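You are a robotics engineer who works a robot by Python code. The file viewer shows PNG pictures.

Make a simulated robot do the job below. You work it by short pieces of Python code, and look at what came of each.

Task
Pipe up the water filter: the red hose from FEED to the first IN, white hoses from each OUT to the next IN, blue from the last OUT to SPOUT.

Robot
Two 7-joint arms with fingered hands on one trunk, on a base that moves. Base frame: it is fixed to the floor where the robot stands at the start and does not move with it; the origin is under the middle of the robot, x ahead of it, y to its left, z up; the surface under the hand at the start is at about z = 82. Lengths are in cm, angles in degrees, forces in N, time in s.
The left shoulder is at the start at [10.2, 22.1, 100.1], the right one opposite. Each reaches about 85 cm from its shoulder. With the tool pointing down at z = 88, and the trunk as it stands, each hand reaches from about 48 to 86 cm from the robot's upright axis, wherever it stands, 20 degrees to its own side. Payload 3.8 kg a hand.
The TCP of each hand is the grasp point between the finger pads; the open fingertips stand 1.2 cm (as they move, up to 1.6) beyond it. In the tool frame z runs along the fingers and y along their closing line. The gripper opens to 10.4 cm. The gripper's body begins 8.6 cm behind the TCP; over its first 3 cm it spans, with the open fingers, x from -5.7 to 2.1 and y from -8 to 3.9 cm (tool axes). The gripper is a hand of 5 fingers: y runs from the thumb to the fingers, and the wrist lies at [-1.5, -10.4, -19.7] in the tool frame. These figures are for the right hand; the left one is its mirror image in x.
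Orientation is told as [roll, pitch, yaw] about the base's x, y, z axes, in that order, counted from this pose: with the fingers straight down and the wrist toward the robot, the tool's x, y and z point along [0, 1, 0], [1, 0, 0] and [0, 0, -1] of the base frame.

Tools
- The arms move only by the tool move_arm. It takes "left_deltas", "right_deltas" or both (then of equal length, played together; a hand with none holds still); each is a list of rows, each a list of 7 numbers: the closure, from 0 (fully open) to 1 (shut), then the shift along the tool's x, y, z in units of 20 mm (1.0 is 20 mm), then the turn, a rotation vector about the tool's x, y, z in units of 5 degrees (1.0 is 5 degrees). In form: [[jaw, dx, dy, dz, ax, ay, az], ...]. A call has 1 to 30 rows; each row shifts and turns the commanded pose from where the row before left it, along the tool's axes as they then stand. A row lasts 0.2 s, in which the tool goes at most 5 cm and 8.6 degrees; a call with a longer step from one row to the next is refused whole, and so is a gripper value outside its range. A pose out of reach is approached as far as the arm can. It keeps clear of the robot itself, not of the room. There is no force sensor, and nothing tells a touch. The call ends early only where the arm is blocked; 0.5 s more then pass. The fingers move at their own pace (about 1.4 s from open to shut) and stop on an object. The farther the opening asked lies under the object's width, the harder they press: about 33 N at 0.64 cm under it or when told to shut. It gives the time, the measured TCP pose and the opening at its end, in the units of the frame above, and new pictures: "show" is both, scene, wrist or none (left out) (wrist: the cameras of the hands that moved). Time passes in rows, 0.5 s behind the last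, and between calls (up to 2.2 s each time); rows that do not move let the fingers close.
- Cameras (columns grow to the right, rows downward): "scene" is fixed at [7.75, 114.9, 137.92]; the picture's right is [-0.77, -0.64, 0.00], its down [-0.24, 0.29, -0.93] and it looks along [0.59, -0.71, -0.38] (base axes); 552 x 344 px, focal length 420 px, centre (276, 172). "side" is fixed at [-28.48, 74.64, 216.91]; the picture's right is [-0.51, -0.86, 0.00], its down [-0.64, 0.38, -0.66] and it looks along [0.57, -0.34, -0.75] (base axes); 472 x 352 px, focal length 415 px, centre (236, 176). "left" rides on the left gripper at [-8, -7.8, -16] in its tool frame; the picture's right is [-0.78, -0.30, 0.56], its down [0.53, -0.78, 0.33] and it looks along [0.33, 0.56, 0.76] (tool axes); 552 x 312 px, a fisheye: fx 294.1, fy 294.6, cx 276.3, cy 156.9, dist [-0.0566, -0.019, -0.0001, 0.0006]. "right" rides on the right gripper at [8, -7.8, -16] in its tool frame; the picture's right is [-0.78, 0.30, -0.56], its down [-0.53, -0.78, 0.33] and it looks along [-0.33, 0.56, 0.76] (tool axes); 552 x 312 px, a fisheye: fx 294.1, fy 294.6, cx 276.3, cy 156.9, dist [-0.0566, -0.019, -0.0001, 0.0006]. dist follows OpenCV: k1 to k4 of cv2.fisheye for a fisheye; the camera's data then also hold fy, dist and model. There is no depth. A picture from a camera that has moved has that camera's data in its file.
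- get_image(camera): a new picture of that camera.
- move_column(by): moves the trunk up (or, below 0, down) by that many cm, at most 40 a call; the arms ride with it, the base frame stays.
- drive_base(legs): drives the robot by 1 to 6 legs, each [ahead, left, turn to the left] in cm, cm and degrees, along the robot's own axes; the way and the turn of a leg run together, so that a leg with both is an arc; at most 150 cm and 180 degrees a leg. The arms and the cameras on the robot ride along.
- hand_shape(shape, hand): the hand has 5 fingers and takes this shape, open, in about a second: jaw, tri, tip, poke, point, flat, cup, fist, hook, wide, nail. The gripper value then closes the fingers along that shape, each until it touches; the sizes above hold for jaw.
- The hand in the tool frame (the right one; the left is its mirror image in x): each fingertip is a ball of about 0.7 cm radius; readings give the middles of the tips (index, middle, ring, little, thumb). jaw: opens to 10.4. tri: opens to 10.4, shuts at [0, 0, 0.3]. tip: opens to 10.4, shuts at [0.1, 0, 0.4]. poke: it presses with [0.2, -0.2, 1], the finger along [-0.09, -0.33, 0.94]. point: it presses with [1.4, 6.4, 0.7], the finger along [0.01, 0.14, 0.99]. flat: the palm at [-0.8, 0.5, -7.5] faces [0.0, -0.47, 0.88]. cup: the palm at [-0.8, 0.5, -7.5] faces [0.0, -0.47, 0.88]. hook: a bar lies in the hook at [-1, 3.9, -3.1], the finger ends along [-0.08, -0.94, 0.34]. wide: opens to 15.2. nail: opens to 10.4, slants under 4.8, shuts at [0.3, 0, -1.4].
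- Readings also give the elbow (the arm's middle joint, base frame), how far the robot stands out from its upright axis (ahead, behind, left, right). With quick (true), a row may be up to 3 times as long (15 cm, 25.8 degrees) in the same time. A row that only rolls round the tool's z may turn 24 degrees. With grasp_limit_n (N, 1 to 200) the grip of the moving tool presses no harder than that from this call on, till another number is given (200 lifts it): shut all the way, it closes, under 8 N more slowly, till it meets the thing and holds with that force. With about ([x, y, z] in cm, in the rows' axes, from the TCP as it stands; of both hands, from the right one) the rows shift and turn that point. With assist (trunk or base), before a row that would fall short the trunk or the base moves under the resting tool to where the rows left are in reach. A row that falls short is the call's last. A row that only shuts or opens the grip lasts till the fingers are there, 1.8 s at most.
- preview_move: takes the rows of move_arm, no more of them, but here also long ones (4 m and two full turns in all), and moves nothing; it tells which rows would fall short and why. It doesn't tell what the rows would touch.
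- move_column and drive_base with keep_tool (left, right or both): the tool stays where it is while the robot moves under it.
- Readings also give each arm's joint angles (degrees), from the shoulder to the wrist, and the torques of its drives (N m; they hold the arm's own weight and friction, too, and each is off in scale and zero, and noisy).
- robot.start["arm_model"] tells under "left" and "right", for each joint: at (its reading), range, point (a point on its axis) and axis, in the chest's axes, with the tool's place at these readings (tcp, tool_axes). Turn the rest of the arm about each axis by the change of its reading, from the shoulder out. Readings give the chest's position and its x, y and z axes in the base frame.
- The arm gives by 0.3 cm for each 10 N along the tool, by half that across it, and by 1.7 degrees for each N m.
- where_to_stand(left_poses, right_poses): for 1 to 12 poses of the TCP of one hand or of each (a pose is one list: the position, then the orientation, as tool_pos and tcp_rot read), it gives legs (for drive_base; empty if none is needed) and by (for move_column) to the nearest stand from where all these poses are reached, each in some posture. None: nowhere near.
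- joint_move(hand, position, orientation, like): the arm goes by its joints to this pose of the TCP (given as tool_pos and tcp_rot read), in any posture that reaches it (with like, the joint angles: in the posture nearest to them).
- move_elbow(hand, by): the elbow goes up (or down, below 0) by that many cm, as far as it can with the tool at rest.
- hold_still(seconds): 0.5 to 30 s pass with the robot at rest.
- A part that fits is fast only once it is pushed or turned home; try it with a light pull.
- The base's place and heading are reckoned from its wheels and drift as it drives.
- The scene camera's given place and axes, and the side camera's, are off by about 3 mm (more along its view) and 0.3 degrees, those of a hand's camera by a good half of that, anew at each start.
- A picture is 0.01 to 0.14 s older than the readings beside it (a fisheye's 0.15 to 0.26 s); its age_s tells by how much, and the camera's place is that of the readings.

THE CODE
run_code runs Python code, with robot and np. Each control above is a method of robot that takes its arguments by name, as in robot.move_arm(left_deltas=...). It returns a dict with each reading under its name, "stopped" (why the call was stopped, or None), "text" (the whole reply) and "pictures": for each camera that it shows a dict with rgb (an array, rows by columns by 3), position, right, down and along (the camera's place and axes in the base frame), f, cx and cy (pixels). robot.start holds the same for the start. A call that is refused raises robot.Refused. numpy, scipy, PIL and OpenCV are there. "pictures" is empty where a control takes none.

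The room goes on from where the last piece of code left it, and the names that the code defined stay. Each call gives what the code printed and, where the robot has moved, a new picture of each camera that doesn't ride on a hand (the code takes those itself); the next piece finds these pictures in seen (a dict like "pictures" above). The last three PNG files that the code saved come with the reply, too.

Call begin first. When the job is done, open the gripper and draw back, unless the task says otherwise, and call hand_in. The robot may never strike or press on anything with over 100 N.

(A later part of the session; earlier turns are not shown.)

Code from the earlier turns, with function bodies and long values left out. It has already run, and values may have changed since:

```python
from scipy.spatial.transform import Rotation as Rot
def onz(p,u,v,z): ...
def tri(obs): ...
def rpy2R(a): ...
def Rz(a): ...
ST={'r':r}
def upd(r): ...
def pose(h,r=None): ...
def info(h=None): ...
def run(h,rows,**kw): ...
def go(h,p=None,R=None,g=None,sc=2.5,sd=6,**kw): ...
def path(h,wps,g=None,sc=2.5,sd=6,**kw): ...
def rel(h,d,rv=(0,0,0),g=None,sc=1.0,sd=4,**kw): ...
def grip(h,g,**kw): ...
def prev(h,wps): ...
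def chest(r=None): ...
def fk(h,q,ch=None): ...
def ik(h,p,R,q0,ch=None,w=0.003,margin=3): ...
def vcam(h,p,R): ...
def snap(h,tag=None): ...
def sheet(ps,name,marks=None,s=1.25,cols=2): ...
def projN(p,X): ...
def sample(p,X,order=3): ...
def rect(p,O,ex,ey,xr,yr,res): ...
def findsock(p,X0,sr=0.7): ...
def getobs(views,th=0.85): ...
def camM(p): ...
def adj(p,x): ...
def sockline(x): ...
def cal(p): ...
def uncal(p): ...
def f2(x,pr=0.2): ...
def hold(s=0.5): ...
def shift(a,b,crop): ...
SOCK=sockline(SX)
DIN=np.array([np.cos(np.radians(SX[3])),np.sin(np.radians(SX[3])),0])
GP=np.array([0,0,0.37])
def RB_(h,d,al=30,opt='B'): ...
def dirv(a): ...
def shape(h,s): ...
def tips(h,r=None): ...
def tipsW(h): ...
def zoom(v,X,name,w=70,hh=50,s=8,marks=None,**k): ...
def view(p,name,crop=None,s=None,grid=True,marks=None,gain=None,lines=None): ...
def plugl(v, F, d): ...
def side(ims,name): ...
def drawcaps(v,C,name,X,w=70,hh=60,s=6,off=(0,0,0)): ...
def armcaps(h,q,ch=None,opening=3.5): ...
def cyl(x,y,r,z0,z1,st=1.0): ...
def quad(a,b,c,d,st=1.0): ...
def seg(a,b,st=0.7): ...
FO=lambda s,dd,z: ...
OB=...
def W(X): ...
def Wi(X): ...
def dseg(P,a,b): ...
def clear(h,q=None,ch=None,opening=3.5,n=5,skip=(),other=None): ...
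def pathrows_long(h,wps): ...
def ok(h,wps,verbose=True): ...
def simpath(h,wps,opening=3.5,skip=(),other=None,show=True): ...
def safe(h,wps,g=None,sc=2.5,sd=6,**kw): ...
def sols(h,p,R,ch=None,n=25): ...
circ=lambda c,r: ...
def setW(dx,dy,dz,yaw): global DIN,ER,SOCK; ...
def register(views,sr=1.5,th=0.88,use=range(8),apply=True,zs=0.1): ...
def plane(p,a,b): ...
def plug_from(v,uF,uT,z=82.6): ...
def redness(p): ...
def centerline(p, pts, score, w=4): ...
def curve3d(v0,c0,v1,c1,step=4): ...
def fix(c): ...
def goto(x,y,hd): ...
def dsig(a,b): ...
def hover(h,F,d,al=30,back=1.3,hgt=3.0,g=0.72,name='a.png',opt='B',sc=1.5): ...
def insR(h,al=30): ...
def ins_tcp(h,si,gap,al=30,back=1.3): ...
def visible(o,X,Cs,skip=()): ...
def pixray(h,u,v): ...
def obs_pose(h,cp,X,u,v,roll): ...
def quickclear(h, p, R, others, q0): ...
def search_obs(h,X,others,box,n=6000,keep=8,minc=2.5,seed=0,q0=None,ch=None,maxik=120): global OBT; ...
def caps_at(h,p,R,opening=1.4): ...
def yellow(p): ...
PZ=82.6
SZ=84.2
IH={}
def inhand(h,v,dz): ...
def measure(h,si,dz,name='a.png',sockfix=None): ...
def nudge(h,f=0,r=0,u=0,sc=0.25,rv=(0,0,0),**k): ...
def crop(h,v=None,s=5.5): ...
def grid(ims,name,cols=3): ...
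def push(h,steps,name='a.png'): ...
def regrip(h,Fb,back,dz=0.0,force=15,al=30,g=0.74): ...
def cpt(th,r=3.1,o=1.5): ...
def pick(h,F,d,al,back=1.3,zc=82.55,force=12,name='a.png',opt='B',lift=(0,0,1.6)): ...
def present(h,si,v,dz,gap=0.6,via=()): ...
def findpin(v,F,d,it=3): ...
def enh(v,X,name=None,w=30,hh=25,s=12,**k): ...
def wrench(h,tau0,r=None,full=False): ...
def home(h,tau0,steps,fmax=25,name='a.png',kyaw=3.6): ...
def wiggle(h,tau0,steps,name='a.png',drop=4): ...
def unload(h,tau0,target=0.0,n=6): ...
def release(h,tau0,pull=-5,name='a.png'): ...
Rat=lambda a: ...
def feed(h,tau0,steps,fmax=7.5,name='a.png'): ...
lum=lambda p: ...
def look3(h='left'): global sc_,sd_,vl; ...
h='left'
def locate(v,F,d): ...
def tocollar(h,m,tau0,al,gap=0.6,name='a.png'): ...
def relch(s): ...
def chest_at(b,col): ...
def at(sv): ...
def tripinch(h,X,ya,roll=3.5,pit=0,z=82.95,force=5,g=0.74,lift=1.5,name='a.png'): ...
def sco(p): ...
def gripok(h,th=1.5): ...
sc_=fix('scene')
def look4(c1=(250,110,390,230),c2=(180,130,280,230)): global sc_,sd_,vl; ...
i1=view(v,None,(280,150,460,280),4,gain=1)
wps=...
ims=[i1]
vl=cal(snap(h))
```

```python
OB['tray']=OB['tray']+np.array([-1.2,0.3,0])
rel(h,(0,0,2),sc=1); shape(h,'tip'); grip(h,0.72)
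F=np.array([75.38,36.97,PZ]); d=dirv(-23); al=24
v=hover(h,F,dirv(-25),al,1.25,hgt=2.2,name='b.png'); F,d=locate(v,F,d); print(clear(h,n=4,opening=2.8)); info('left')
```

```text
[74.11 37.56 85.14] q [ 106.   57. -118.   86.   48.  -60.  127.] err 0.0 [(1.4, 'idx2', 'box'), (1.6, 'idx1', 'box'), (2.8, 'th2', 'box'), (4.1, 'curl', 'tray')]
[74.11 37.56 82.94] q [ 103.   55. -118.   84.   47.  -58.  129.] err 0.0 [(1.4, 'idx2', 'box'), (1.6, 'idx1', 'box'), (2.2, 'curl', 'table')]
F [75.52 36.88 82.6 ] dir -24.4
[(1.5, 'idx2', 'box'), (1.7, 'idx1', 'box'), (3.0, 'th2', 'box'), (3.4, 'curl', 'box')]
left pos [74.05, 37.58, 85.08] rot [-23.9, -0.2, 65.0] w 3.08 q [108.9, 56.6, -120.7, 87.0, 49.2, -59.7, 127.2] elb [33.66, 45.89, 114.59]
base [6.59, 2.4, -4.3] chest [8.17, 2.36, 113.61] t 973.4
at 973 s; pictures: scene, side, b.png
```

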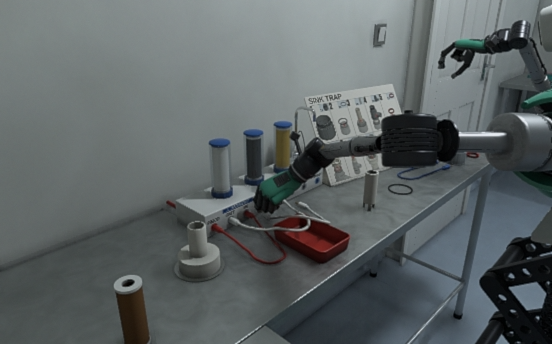

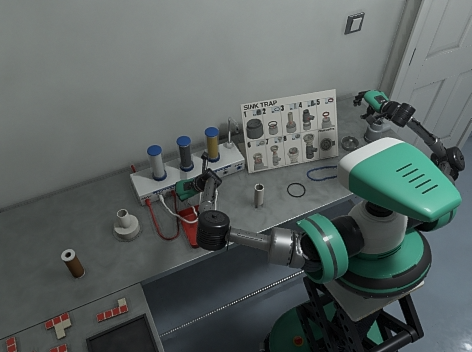

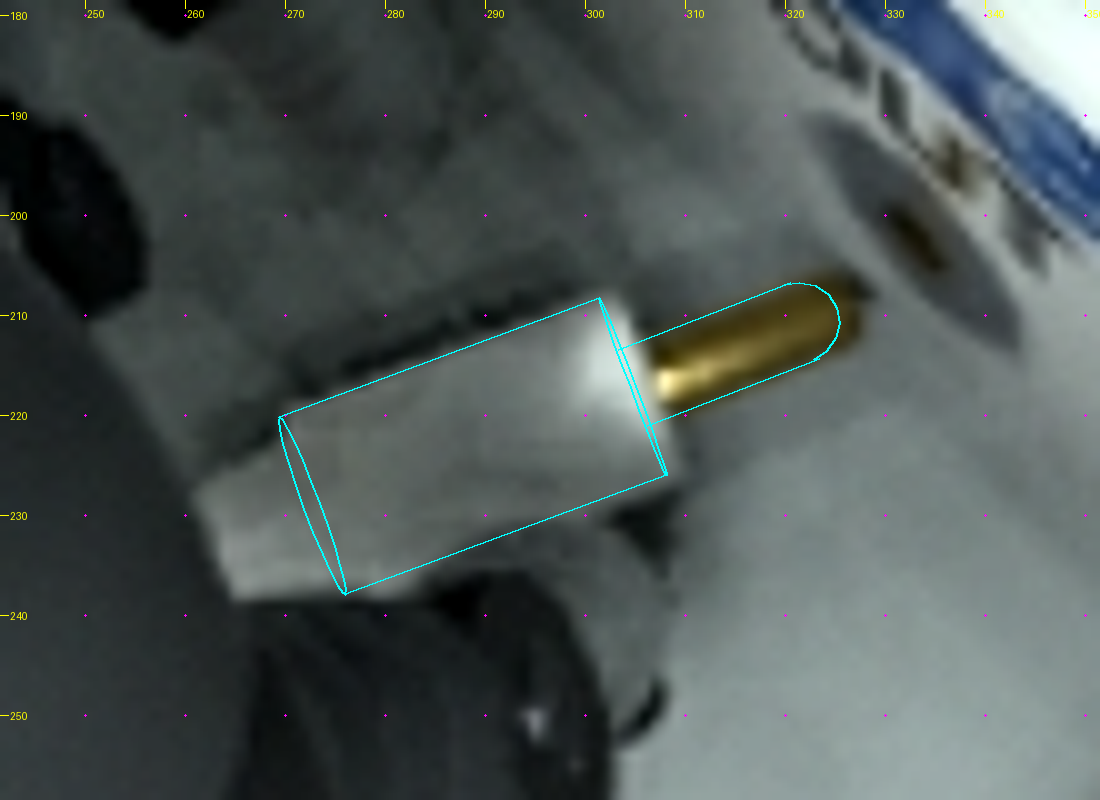

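```python
uv,sc,Xs=findsock(v,np.r_[SOCK[3][:2],SZ],0.8); print(sc,onz(v,*uv,SZ)-np.r_[SOCK[3][:2],SZ])
ya=np.degrees(np.arctan2(d[1],d[0])); d1=dirv(ya-2); pc=F-1.25*d
vv=pick(h,pc+1.25*d1,d1,al,back=1.25,zc=82.68,force=10,lift=(-1.0,0.1,1.6),name='a.png')
```

```text
0.9474408030509949 [0.14 0.05 0.  ]
tgt [74.25 37.46 83.02] at [74.3  37.41 83.34] tips [75.44 39.23 82.97 73.42 35.43 83.02]
w 0.87 [-0.02  1.19  0.43 -0.17 -1.28  0.26] [74.28 37.17 83.2 ]
w 0.84 [-0.02  1.19  0.43 -0.06 -1.24  0.34] [73.27 37.45 84.79]
at 980 s; pictures: scene, side, a.png
```

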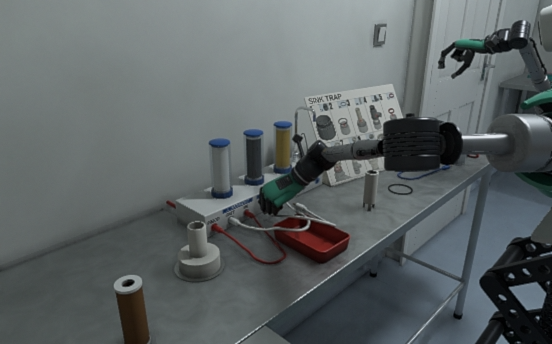

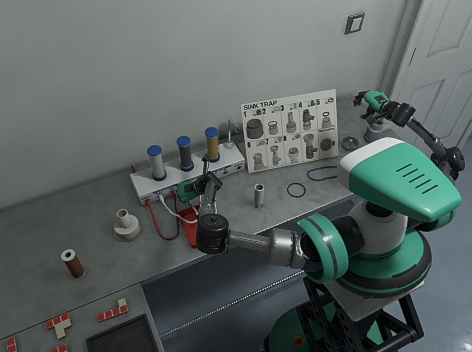

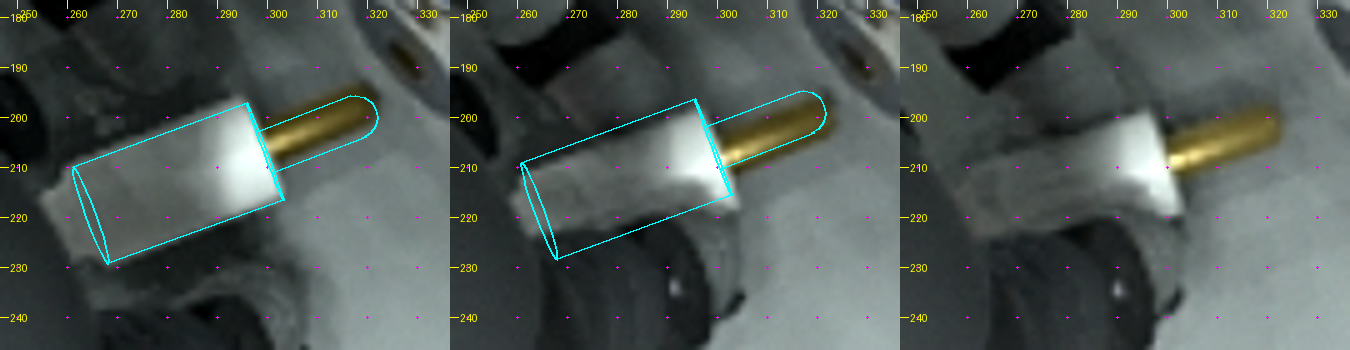

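```python
DZ=0.62
m=present(h,3,vv[2],DZ,gap=0.6); tau0=np.array(ST['r'][h+'_joint torques']); print(pose(h)[0],tips(h)[[0,4]].ravel(),clear(h,opening=1.4,n=4))
```

```text
yaw 24.8 (array([-2.  , -0.22,  1.58]), array([-0.91, -0.06,  0.41]))
tip gap 0.46 right -0.47 up 0.02 yaw 3.9 sockscore 0.34 [ 0.06 -0.34  0.  ] w 0.81 pin px [319.21 200.48] [301.27 207.73]
[73.7  35.92 84.84] [-0.02  1.19  0.43 -0.1  -1.27  0.29] [(2.0, 'curl', 'tray'), (2.4, 'th2', 'box'), (2.7, 'idx2', 'box'), (2.8, 'palm2', 'tray')]
at 983 s; pictures: scene, side, a.png
```

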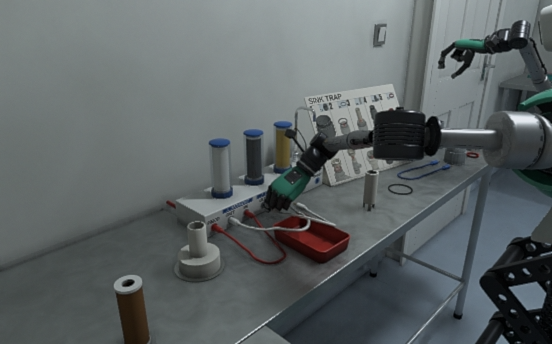

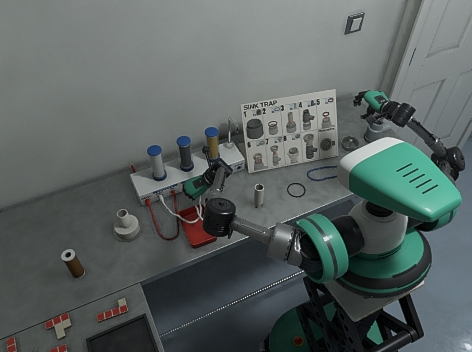

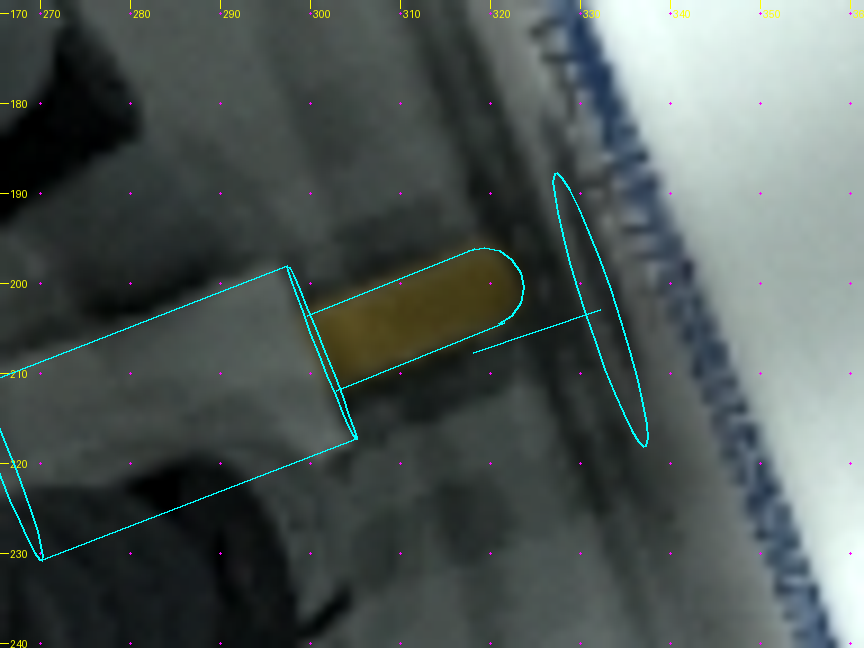

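```python
S3=np.r_[SOCK[3][:2],SZ]+[0.12,0.03,0]
p,R=pose(h); T=m['T']; e=T-S3; R1=Rz(-3)@R; tgt=S3-DIN*0.9-R1@IH[h][0]; tgt[2]=84.82
go(h,tgt,R1,sc=0.3,sd=2); hold()
m=measure(h,3,DZ,sockfix=S3); tau0=np.array(ST['r'][h+'_joint torques']); print(pose(h)[0])
enh(m['v'],S3,'b.png')
```

```text
tip gap 0.58 right 0.03 up -0.17 yaw 0.9 sockscore 0.62 [0.12 0.03 0.  ] w 0.81 pin px [319.22 200.41] [301.24 207.58]
[73.54 36.18 84.65]
at 984 s; pictures: scene, side, a.png, b.png
```

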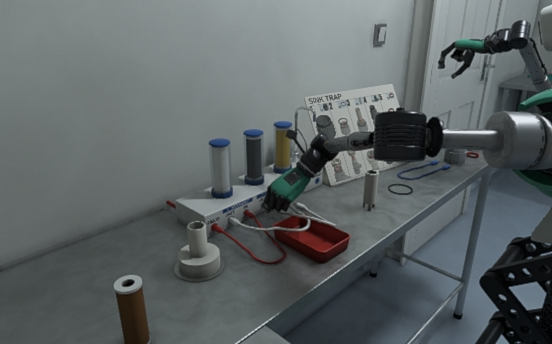

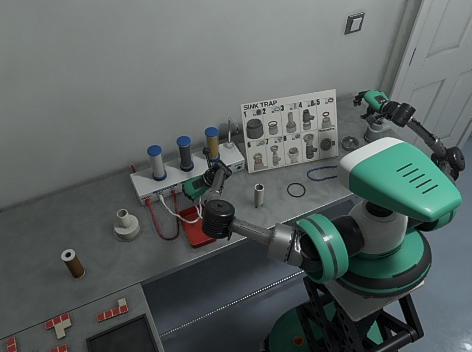

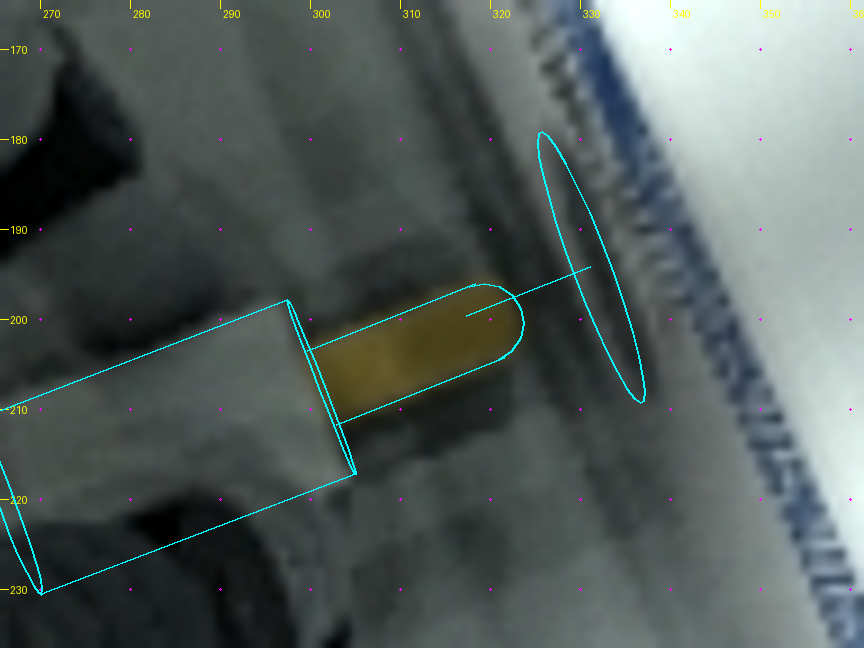

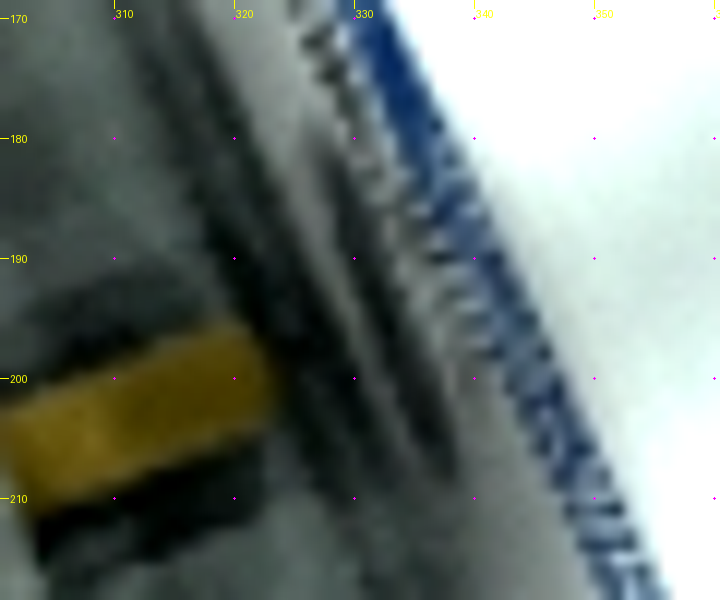

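```python
feed(h,tau0,[(0.4,0,0.17),0.3,0.3,0.3,0.25,0.2,0.2],fmax=5.5)
```

```text
(0.4, 0, 0.17) moved 0.50 z 84.86 right -42.10 F [ 0.4 -0.5 -0.4] w 0.81 [-0.02  1.19  0.43 -0.1  -1.27  0.29]
0.3 moved 0.77 z 85.00 right -42.05 F [ 0.4 -0.4 -0.4] w 0.81 [-0.02  1.19  0.43 -0.1  -1.27  0.29]
0.3 moved 1.02 z 84.94 right -41.91 F [ 0.6 -0.5 -0.7] w 0.81 [-0.02  1.19  0.43 -0.1  -1.27  0.29]
0.3 moved 1.32 z 84.85 right -42.00 F [ 2.4 -0.4 -0.7] w 0.74 [-0.05  1.23  0.49  0.05 -1.31  0.33]
0.25 moved 1.36 z 84.93 right -42.00 F [ 4.5  0.  -0.7] w 0.84 [-0.16  1.24  0.41  0.09 -1.2   0.2 ]
0.2 moved 1.63 z 84.89 right -42.07 F [ 3.9 -0.3 -0.7] w 0.85 [-0.19  1.11  0.39 -0.12 -1.25  0.29]
0.2 moved 1.82 z 84.88 right -42.02 F [ 5.5 -1.1 -0.9] w 0.9 [-0.19  1.11  0.39 -0.17 -1.34  0.26]
at 993 s; pictures: scene, side, a.png
```

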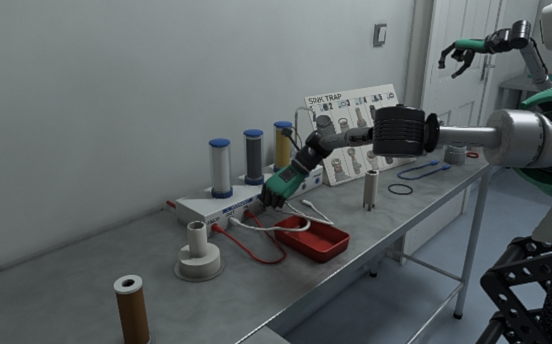

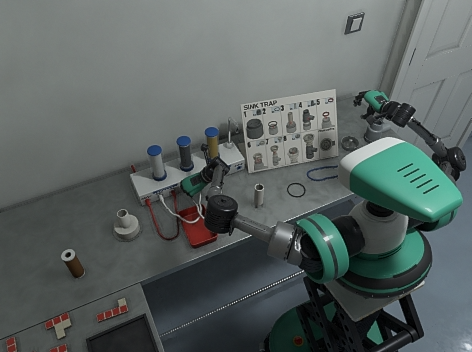

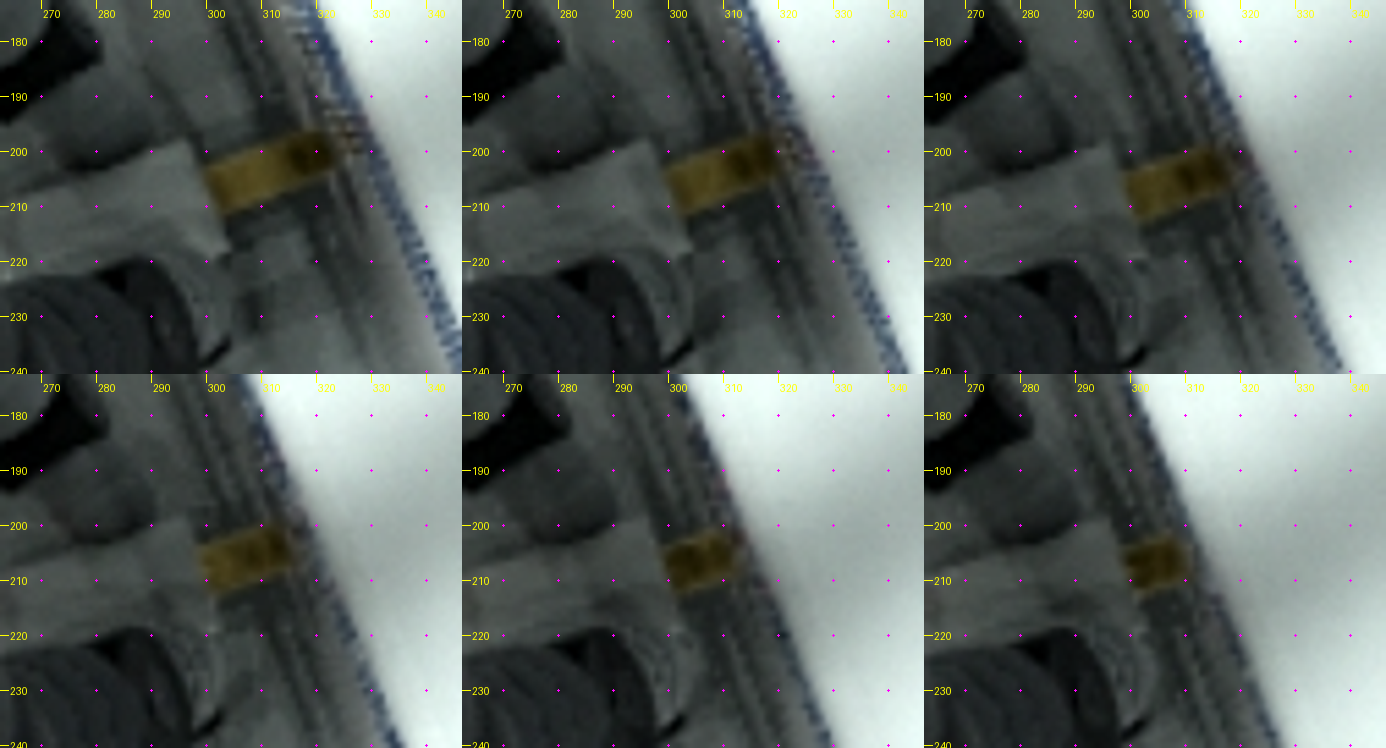

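```python
feed(h,tau0,[0.15],fmax=6.5,name='b.png')
v=tocollar(h,m,tau0,25,gap=0.55)
```

```text
0.15 moved 0.11 z 84.84 right -42.02 F [ 6.2 -1.5 -0.5] w 0.84 [-0.04  1.05  0.36 -0.17 -1.34  0.26]
[ 3.14 -1.34 -0.42]
[73.33 36.06 84.49] q [ 105.   48. -119.   83.   52.  -75.  146.] err 0.0 [(1.7, 'curl', 'tray'), (2.3, 'palm2', 'tray'), (2.7, 'th2', 'box')]
[ 0.04  0.13 -0.13]
at 1000 s; pictures: scene, side, b.png, a.png
```

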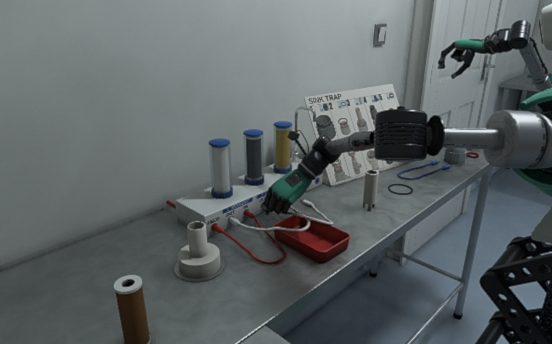

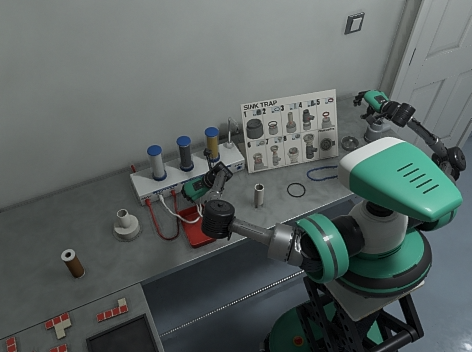

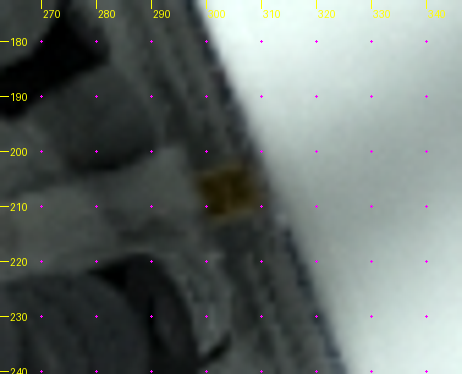

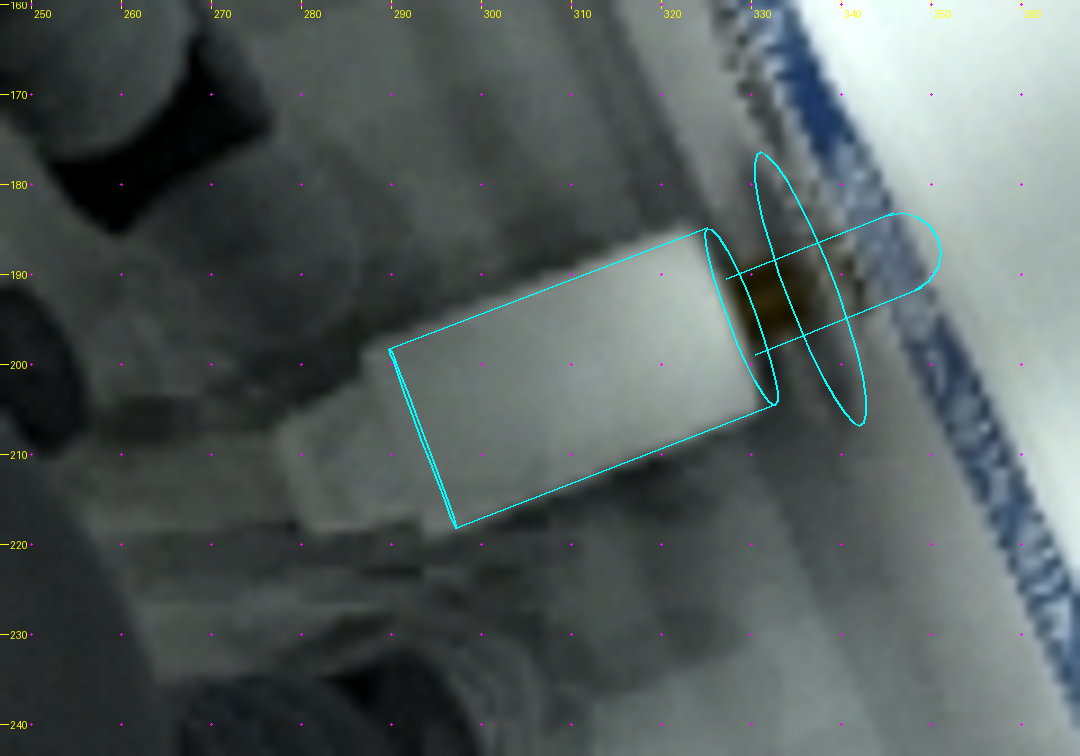

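```python
nudge(h,0.0,0.2,0.13); hold()
tau0=np.array(ST['r'][h+'_joint torques'])
grip(h,1.0,grasp_limit_n=18); hold(); print(ST['r'][h+'_width'],tips(h)[[0,4]].ravel(),wrench(h,tau0))
home(h,tau0,[0.25]*7,fmax=20)
```

```text
0.59 [-0.13  0.96  0.43  0.   -0.84  0.31] [2.65 0.49 0.56]
cmd [0.25 0.   0.   0.  ] moved 0.01 z 84.56 right -41.90 F [5.9 1.3 0.6] yaw [-24.9, -0.1, 84.4] w 0.46 [-0.13  0.96  0.43 -0.01 -0.79  0.3 ]
cmd [0.5 0.  0.  0. ] moved 0.02 z 84.51 right -41.99 F [9.5 1.8 0.6] yaw [-24.9, 0.2, 83.9] w 0.47 [-0.13  0.96  0.43  0.02 -0.84  0.26]
cmd [0.75 0.   0.   0.  ] moved 0.09 z 84.67 right -41.99 F [13.7  1.5  0.7] yaw [-24.9, 0.1, 82.8] w 0.47 [-0.13  0.96  0.43  0.02 -0.84  0.26]
cmd [1. 0. 0. 0.] moved 0.76 z 84.65 right -41.90 F [11.2  1.9  0.4] yaw [-24.8, 0.2, 81.9] w 0.46 [-0.11  1.02  0.45  0.02 -0.84  0.26]
cmd [1.25 0.   0.   0.  ] moved 0.78 z 84.65 right -41.94 F [15.8  0.3  0.5] yaw [-24.7, -0.3, 81.4] w 0.46 [-0.11  1.02  0.45  0.02 -0.85  0.33]
cmd [1.5 0.  0.  0. ] moved 0.80 z 84.64 right -41.96 F [21.1  0.6  0.1] yaw [-24.7, 0.0, 80.6] w 0.46 [-0.11  1.02  0.45  0.02 -0.85  0.33]
at 1011 s; pictures: scene, side, a.png
```

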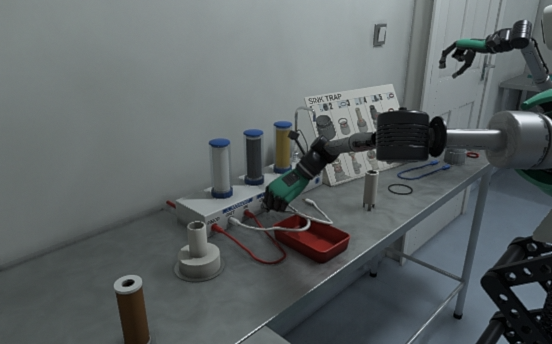

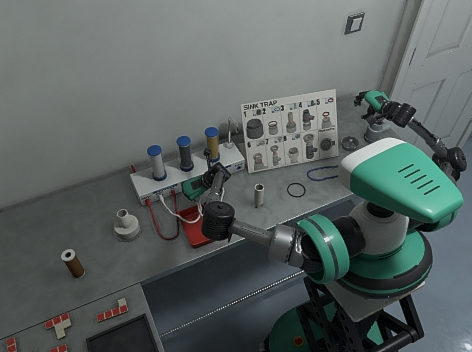

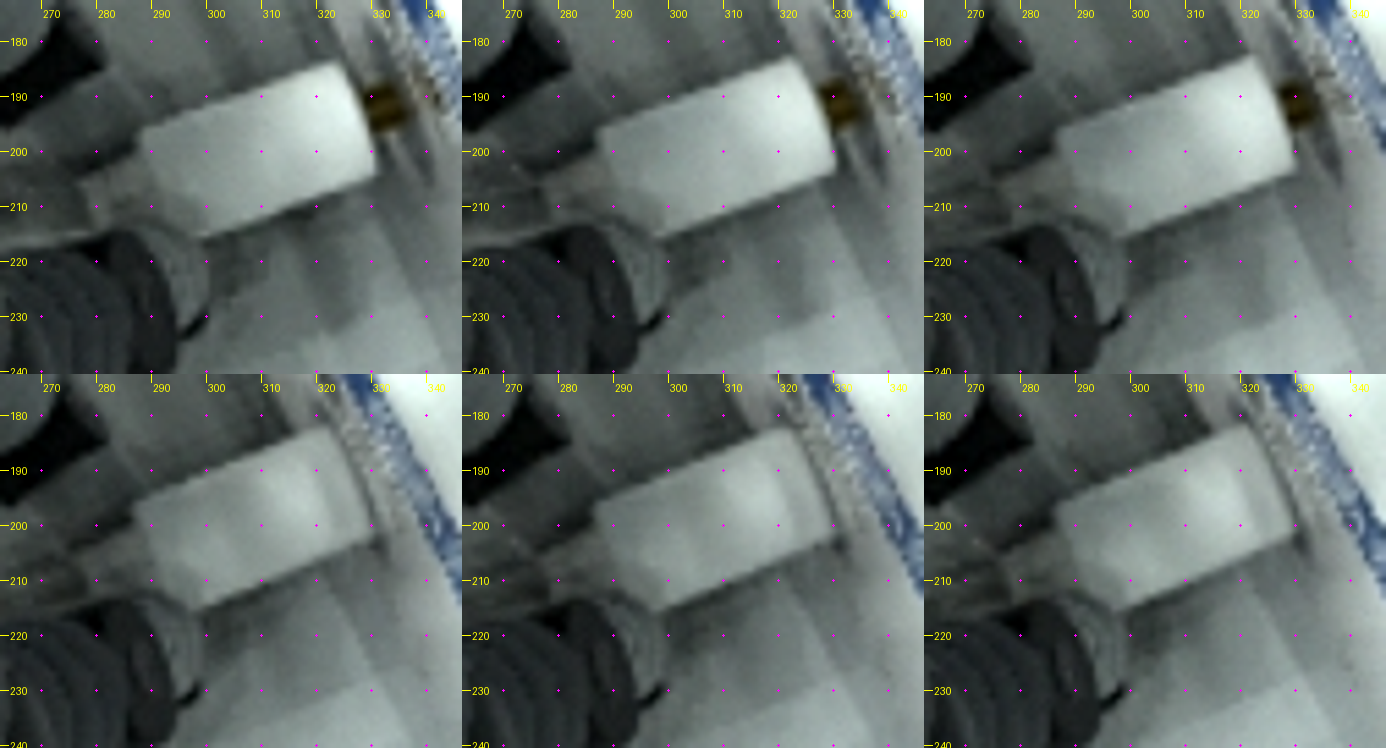

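```python
release(h,tau0,pull=-4.5,name='c.png')
wps=[(np.array([71,35,92.]),RB_(h,DIN,25)),(np.array([69.5,24,91.]),RB_(h,dirv(-10),30))]
simpath(h,wps); safe(h,wps,sc=1.5); hold()
look4((230,150,370,270),(150,150,270,260))
```

```text
F [0.6 1.4 0.9] along 70.6
F [-4.3  1.2  1.7] along 70.56
F [3.3 0.1 0.8] along 70.61
[71. 35. 92.] q [ 115.   53. -117.   94.   56.  -85.  143.] err 0.0 [(5.9, 'th2', 'box'), (6.0, 'idx2', 'box'), (7.4, 'curl', 'tray')]
[69.5 24.  91. ] q [ 113.   44. -116.  101.   52.  -88.  157.] err 0.0 [(5.9, 'idx2', 'box'), (6.0, 'th2', 'box'), (6.9, 'curl', 'tray'), (6.9, 'palm2', 'tube')]
at 1022 s; pictures: scene, side, c.png, a.png, b.png
```

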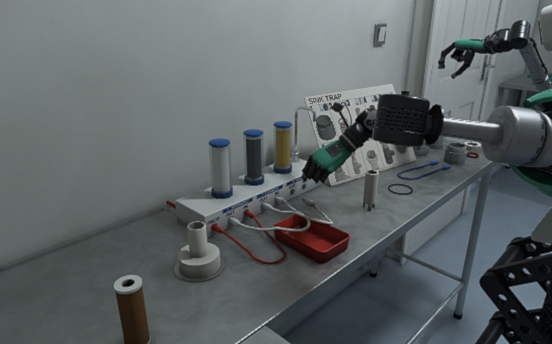

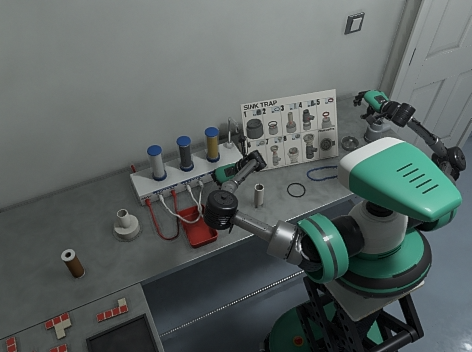

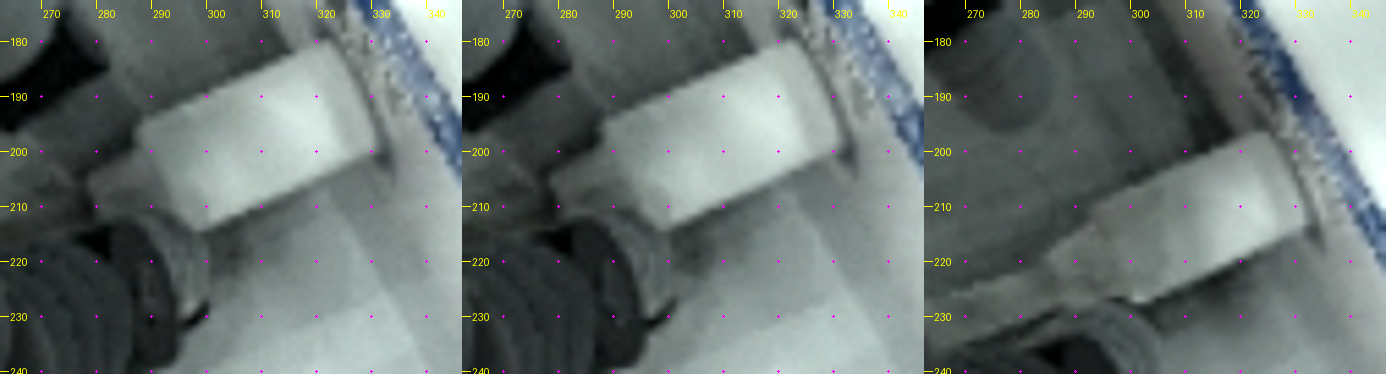

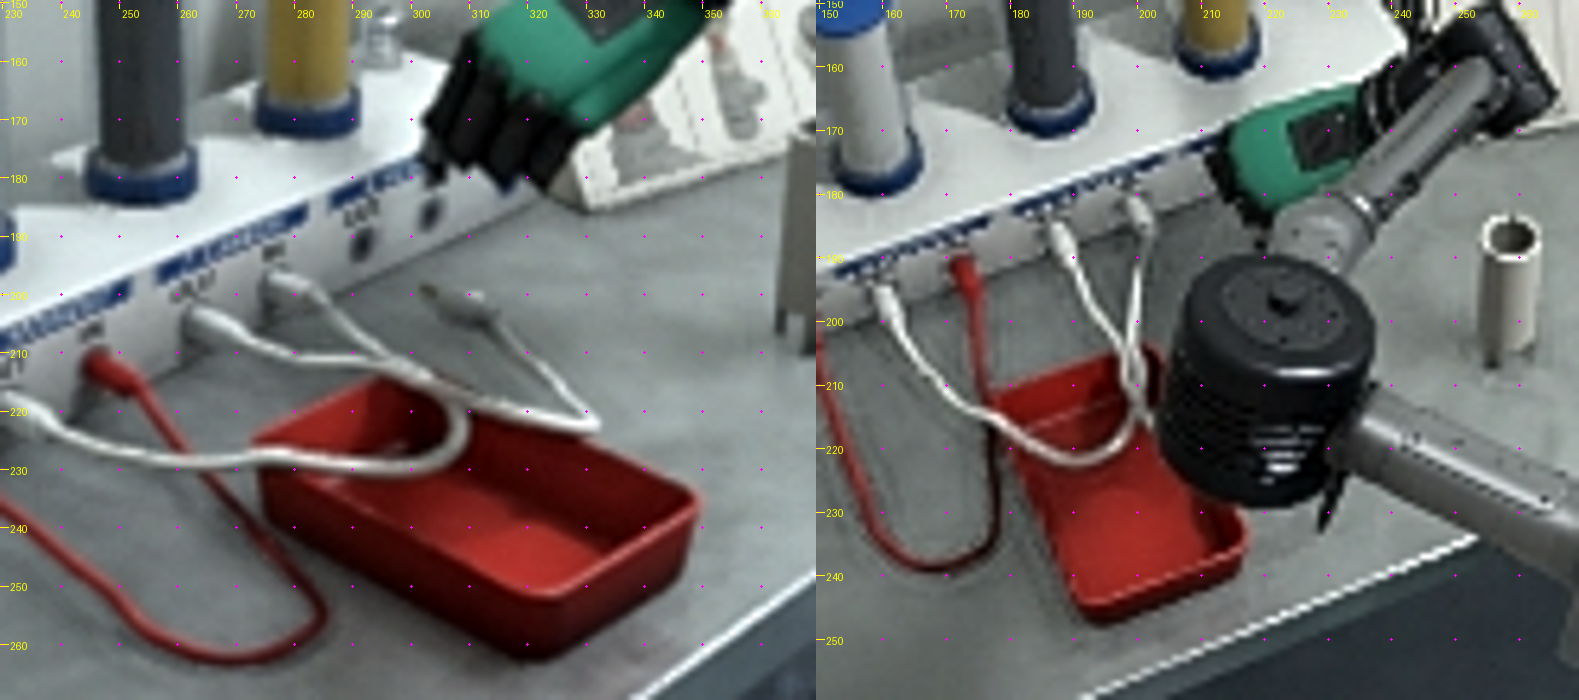

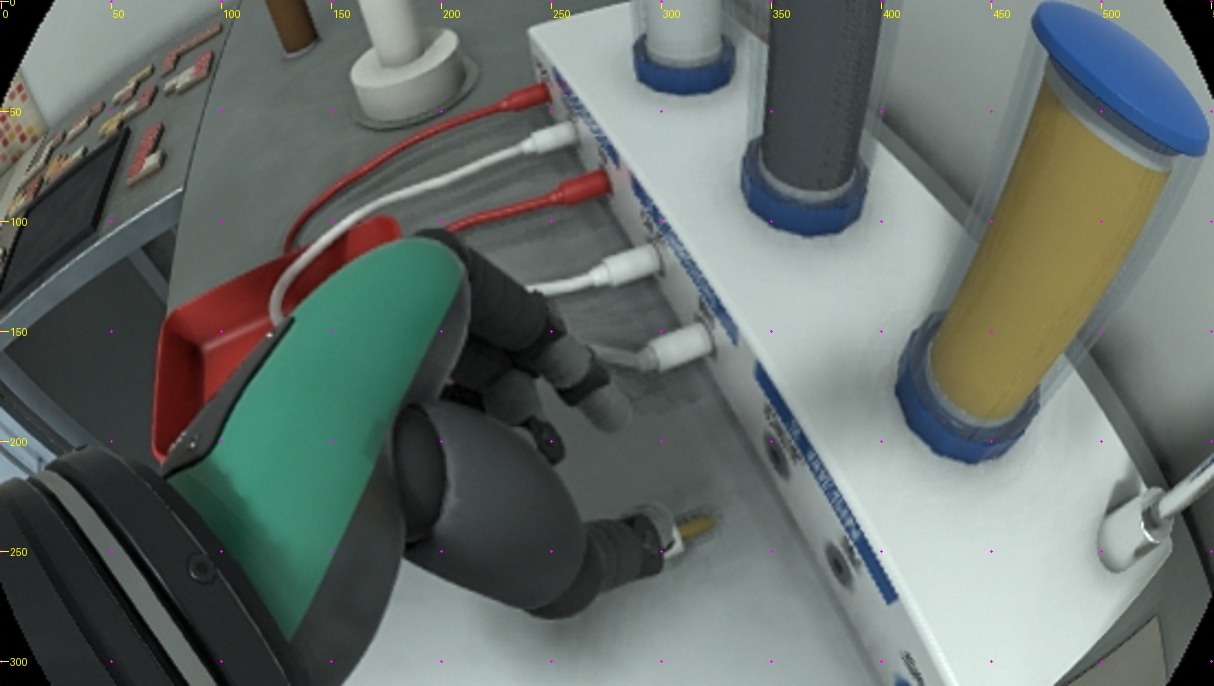

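```python
register([vl],use=[5,6,7],sr=0.8,th=0.85)
F,d=locate(vl,onz(vl,308,242,PZ),dirv(-5)); al=30
simpath(h,[(F-1.3*d+[0,0,0.4],RB_(h,d,al)),(np.r_[SOCK[6][:2],84.8]-3.5*DIN,RB_(h,DIN,al)),(np.r_[SOCK[6][:2],84.8]-1.8*DIN,RB_(h,DIN,al))],opening=2)
r=upd(robot.move_elbow(hand='left',by=-6)); info('left')
simpath(h,[(F-1.3*d+[0,0,0.4],RB_(h,d,al)),(np.r_[SOCK[6][:2],84.8]-3.5*DIN,RB_(h,DIN,al)),(np.r_[SOCK[6][:2],84.8]-1.8*DIN,RB_(h,DIN,al))],opening=2)
v=hover(h,F,dirv(np.degrees(np.arctan2(d[1],d[0]))-2),al,1.25,hgt=2.2,name='b.png'); F,d=locate(v,F,d)
```

```text
sockets [5, 6] x [-0.49  0.39 -0.02  0.29] rms 0.11
F [71.38 23.22 82.6 ] dir -6.4
[70.09 23.37 83.  ] q [ 102.   38. -117.   93.   48.  -85.  164.] err 0.0 [(1.0, 'base', 'tube'), (1.6, 'curl', 'table'), (1.6, 'wrist', 'tube'), (4.5, 'palm2', 'tube')]
[72.38 18.54 84.8 ] q [ 101.   28. -113.   83.   52.  -88.  163.] err 0.0 [(2.5, 'th2', 'box'), (2.6, 'idx2', 'box'), (3.4, 'curl', 'table')]
[74.07 18.41 84.8 ] q [ 101.   26. -113.   78.   53.  -87.  160.] err 0.0 [(0.8, 'th2', 'box'), (0.9, 'idx2', 'box'), (2.0, 'idx1', 'box')]
left pos [69.44, 24.04, 91.14] rot [-29.9, 0.1, 80.4] w 2.7 q [96.0, 47.1, -95.2, 101.0, 42.0, -96.0, 149.5] elb [37.06, 41.82, 111.56]
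base [6.59, 2.4, -4.2] chest [8.31, 2.33, 113.64] t 1022.9
[70.09 23.37 83.  ] q [ 89.  41. -99.  93.  38. -92. 157.] err 0.0 [(1.0, 'base', 'tube'), (1.5, 'wrist', 'tube'), (1.6, 'curl', 'table'), (4.7, 'palm2', 'tube')]
[72.38 18.54 84.8 ] q [ 90.  31. -97.  83.  40. -95. 156.] err 0.0 [(2.5, 'th2', 'box'), (2.6, 'idx2', 'box'), (3.4, 'curl', 'table')]
[74.07 18.41 84.8 ] q [ 90.  28. -96.  78.  40. -93. 154.] err 0.0 [(0.8, 'th2', 'box'), (0.9, 'idx2', 'box'), (2.0, 'idx1', 'box')]
[69.96 23.43 85.12] q [ 91.  43. -98.  96.  38. -92. 154.] err 0.0 [(2.4, 'base', 'tube'), (3.6, 'wrist', 'tube'), (3.7, 'curl', 'table'), (5.1, 'palm2', 'tube')]
[69.96 23.43 82.92] q [ 89.  42. -99.  94.  37. -90. 156.] err 0.0 [(0.8, 'base', 'tube'), (1.4, 'wrist', 'tube'), (1.5, 'curl', 'table')]
F [71.34 23.35 82.6 ] dir -7.8
at 1025 s; pictures: scene, side, b.png
```

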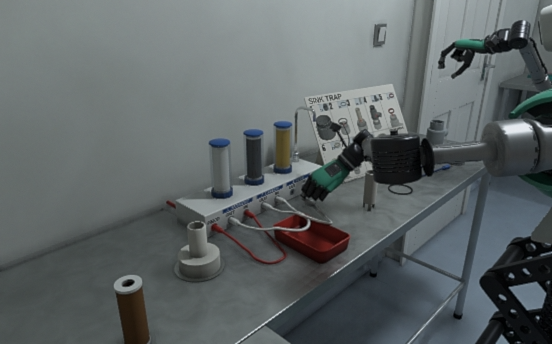

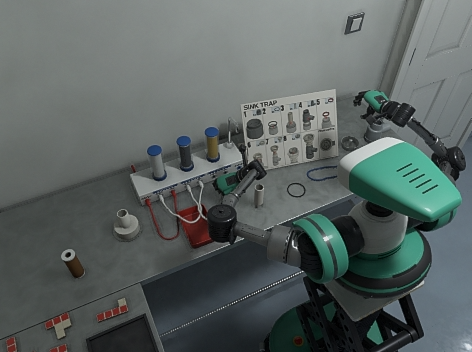

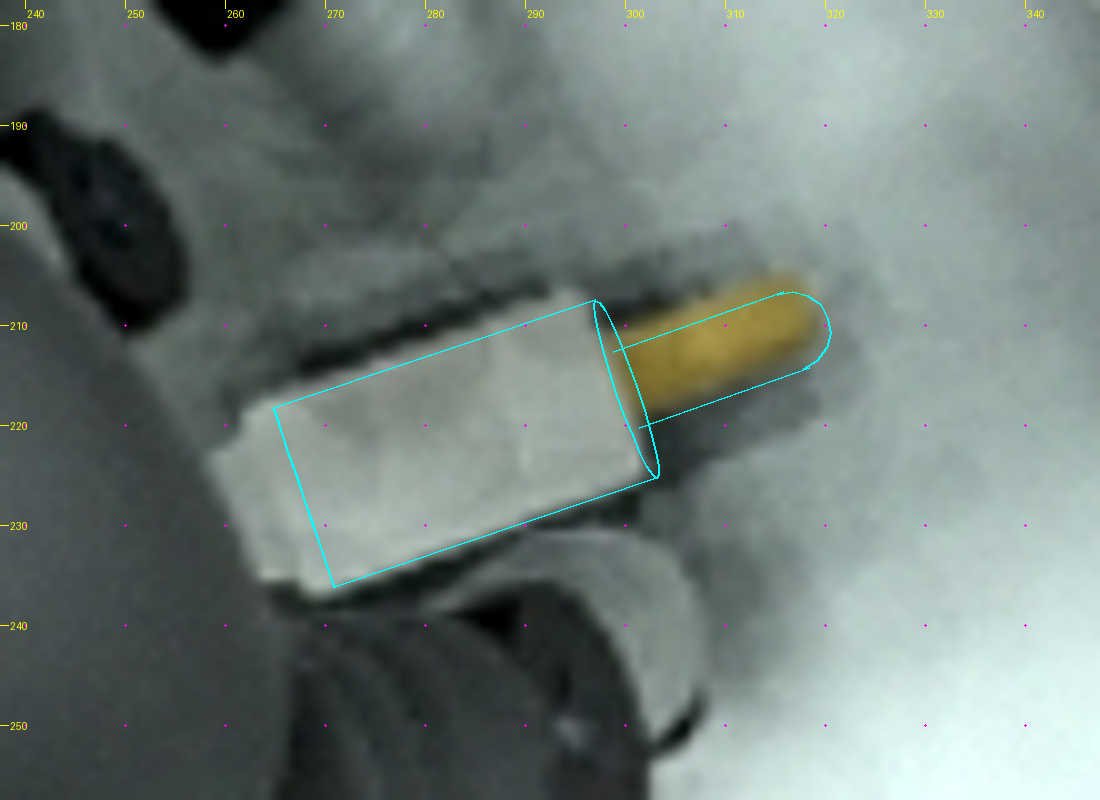

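```python
q0=np.array(ST['r'][h+'_joint angles'])
for al in (24,26,28):
    R=RB_(h,dirv(-9),al); q,e=ik(h,F-1.25*d-R@GP,R,q0); print(al,'pick',clear(h,q,n=3,opening=2.8))
    for back in (3.5,1.8):
        q,e=ik(h,np.r_[SOCK[6][:2],84.8]-back*DIN,RB_(h,DIN,al),q0); print('   ins',back,[c for c in clear(h,q,n=14,opening=1.4) if c[2] not in('box','table')][:3])
sd_=fix('side'); sc_=fix('scene'); side([view(sd_,None,(200,130,290,220),8,gain=1),view(sc_,None,(290,120,400,220),7.2,gain=1)],'a.png')
```

```text
24 pick [(2.2, 'curl', 'table'), (2.3, 'base', 'tube'), (2.6, 'wrist', 'tube')]
   ins 3.5 [(2.7, 'cam', 'spout'), (4.1, 'strut', 'spout'), (4.8, 'palm2', 'tube')]
   ins 1.8 [(1.0, 'cam', 'spout'), (2.5, 'strut', 'spout'), (5.1, 'idx1', 'hous')]
26 pick [(1.8, 'base', 'tube'), (2.0, 'curl', 'table'), (2.2, 'wrist', 'tube')]
   ins 3.5 [(3.3, 'cam', 'spout'), (4.5, 'palm2', 'tube'), (4.7, 'base', 'tube')]
   ins 1.8 [(1.6, 'cam', 'spout'), (3.1, 'strut', 'spout'), (5.1, 'idx2', 'hous')]
28 pick [(1.3, 'base', 'tube'), (1.7, 'curl', 'table'), (1.8, 'wrist', 'tube')]
   ins 3.5 [(3.9, 'cam', 'spout'), (4.2, 'palm2', 'tube'), (4.3, 'base', 'tube')]
   ins 1.8 [(2.2, 'cam', 'spout'), (3.7, 'strut', 'spout'), (5.2, 'idx2', 'hous')]
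at 1025 s; pictures: a.png
```

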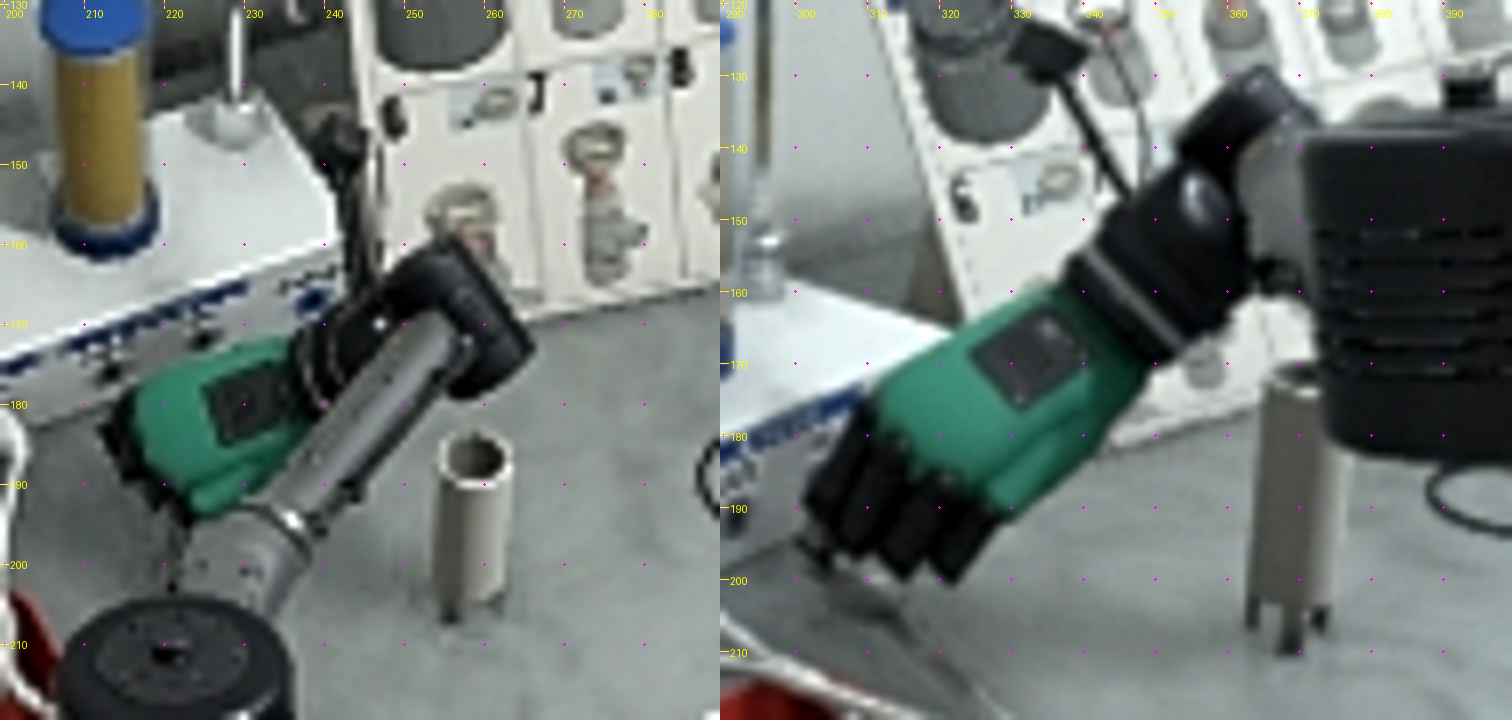

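```python
al=26
v=hover(h,F,dirv(-9.5),al,1.25,hgt=1.8,name='b.png'); F,d=locate(v,F,d)
ya=np.degrees(np.arctan2(d[1],d[0])); d1=dirv(ya-1.5); pc=F-1.25*d
vv=pick(h,pc+1.25*d1,d1,al,back=1.25,zc=82.68,force=10,lift=(0.3,-0.3,1.6),name='a.png')
```

```text
[69.95 23.58 84.73] q [ 90.  43. -96.  94.  41. -93. 149.] err 0.0 [(3.1, 'base', 'tube'), (3.8, 'curl', 'table'), (4.0, 'wrist', 'tube')]
[69.95 23.58 82.93] q [ 88.  42. -97.  92.  39. -91. 150.] err 0.0 [(1.8, 'base', 'tube'), (2.0, 'curl', 'table'), (2.2, 'wrist', 'tube')]
F [71.24 23.34 82.6 ] dir -7.5
tgt [69.84 23.53 83.01] at [69.85 23.7  83.26] tips [70.39 25.82 82.91 69.61 21.49 83.  ]
w 0.98 [-0.12  1.05  0.45 -0.06 -1.41  0.26] [69.73 23.52 83.26]
w 0.82 [-0.05  1.11  0.46 -0.02 -1.4   0.33] [70.14 23.39 84.61]
at 1033 s; pictures: scene, side, b.png, a.png
```

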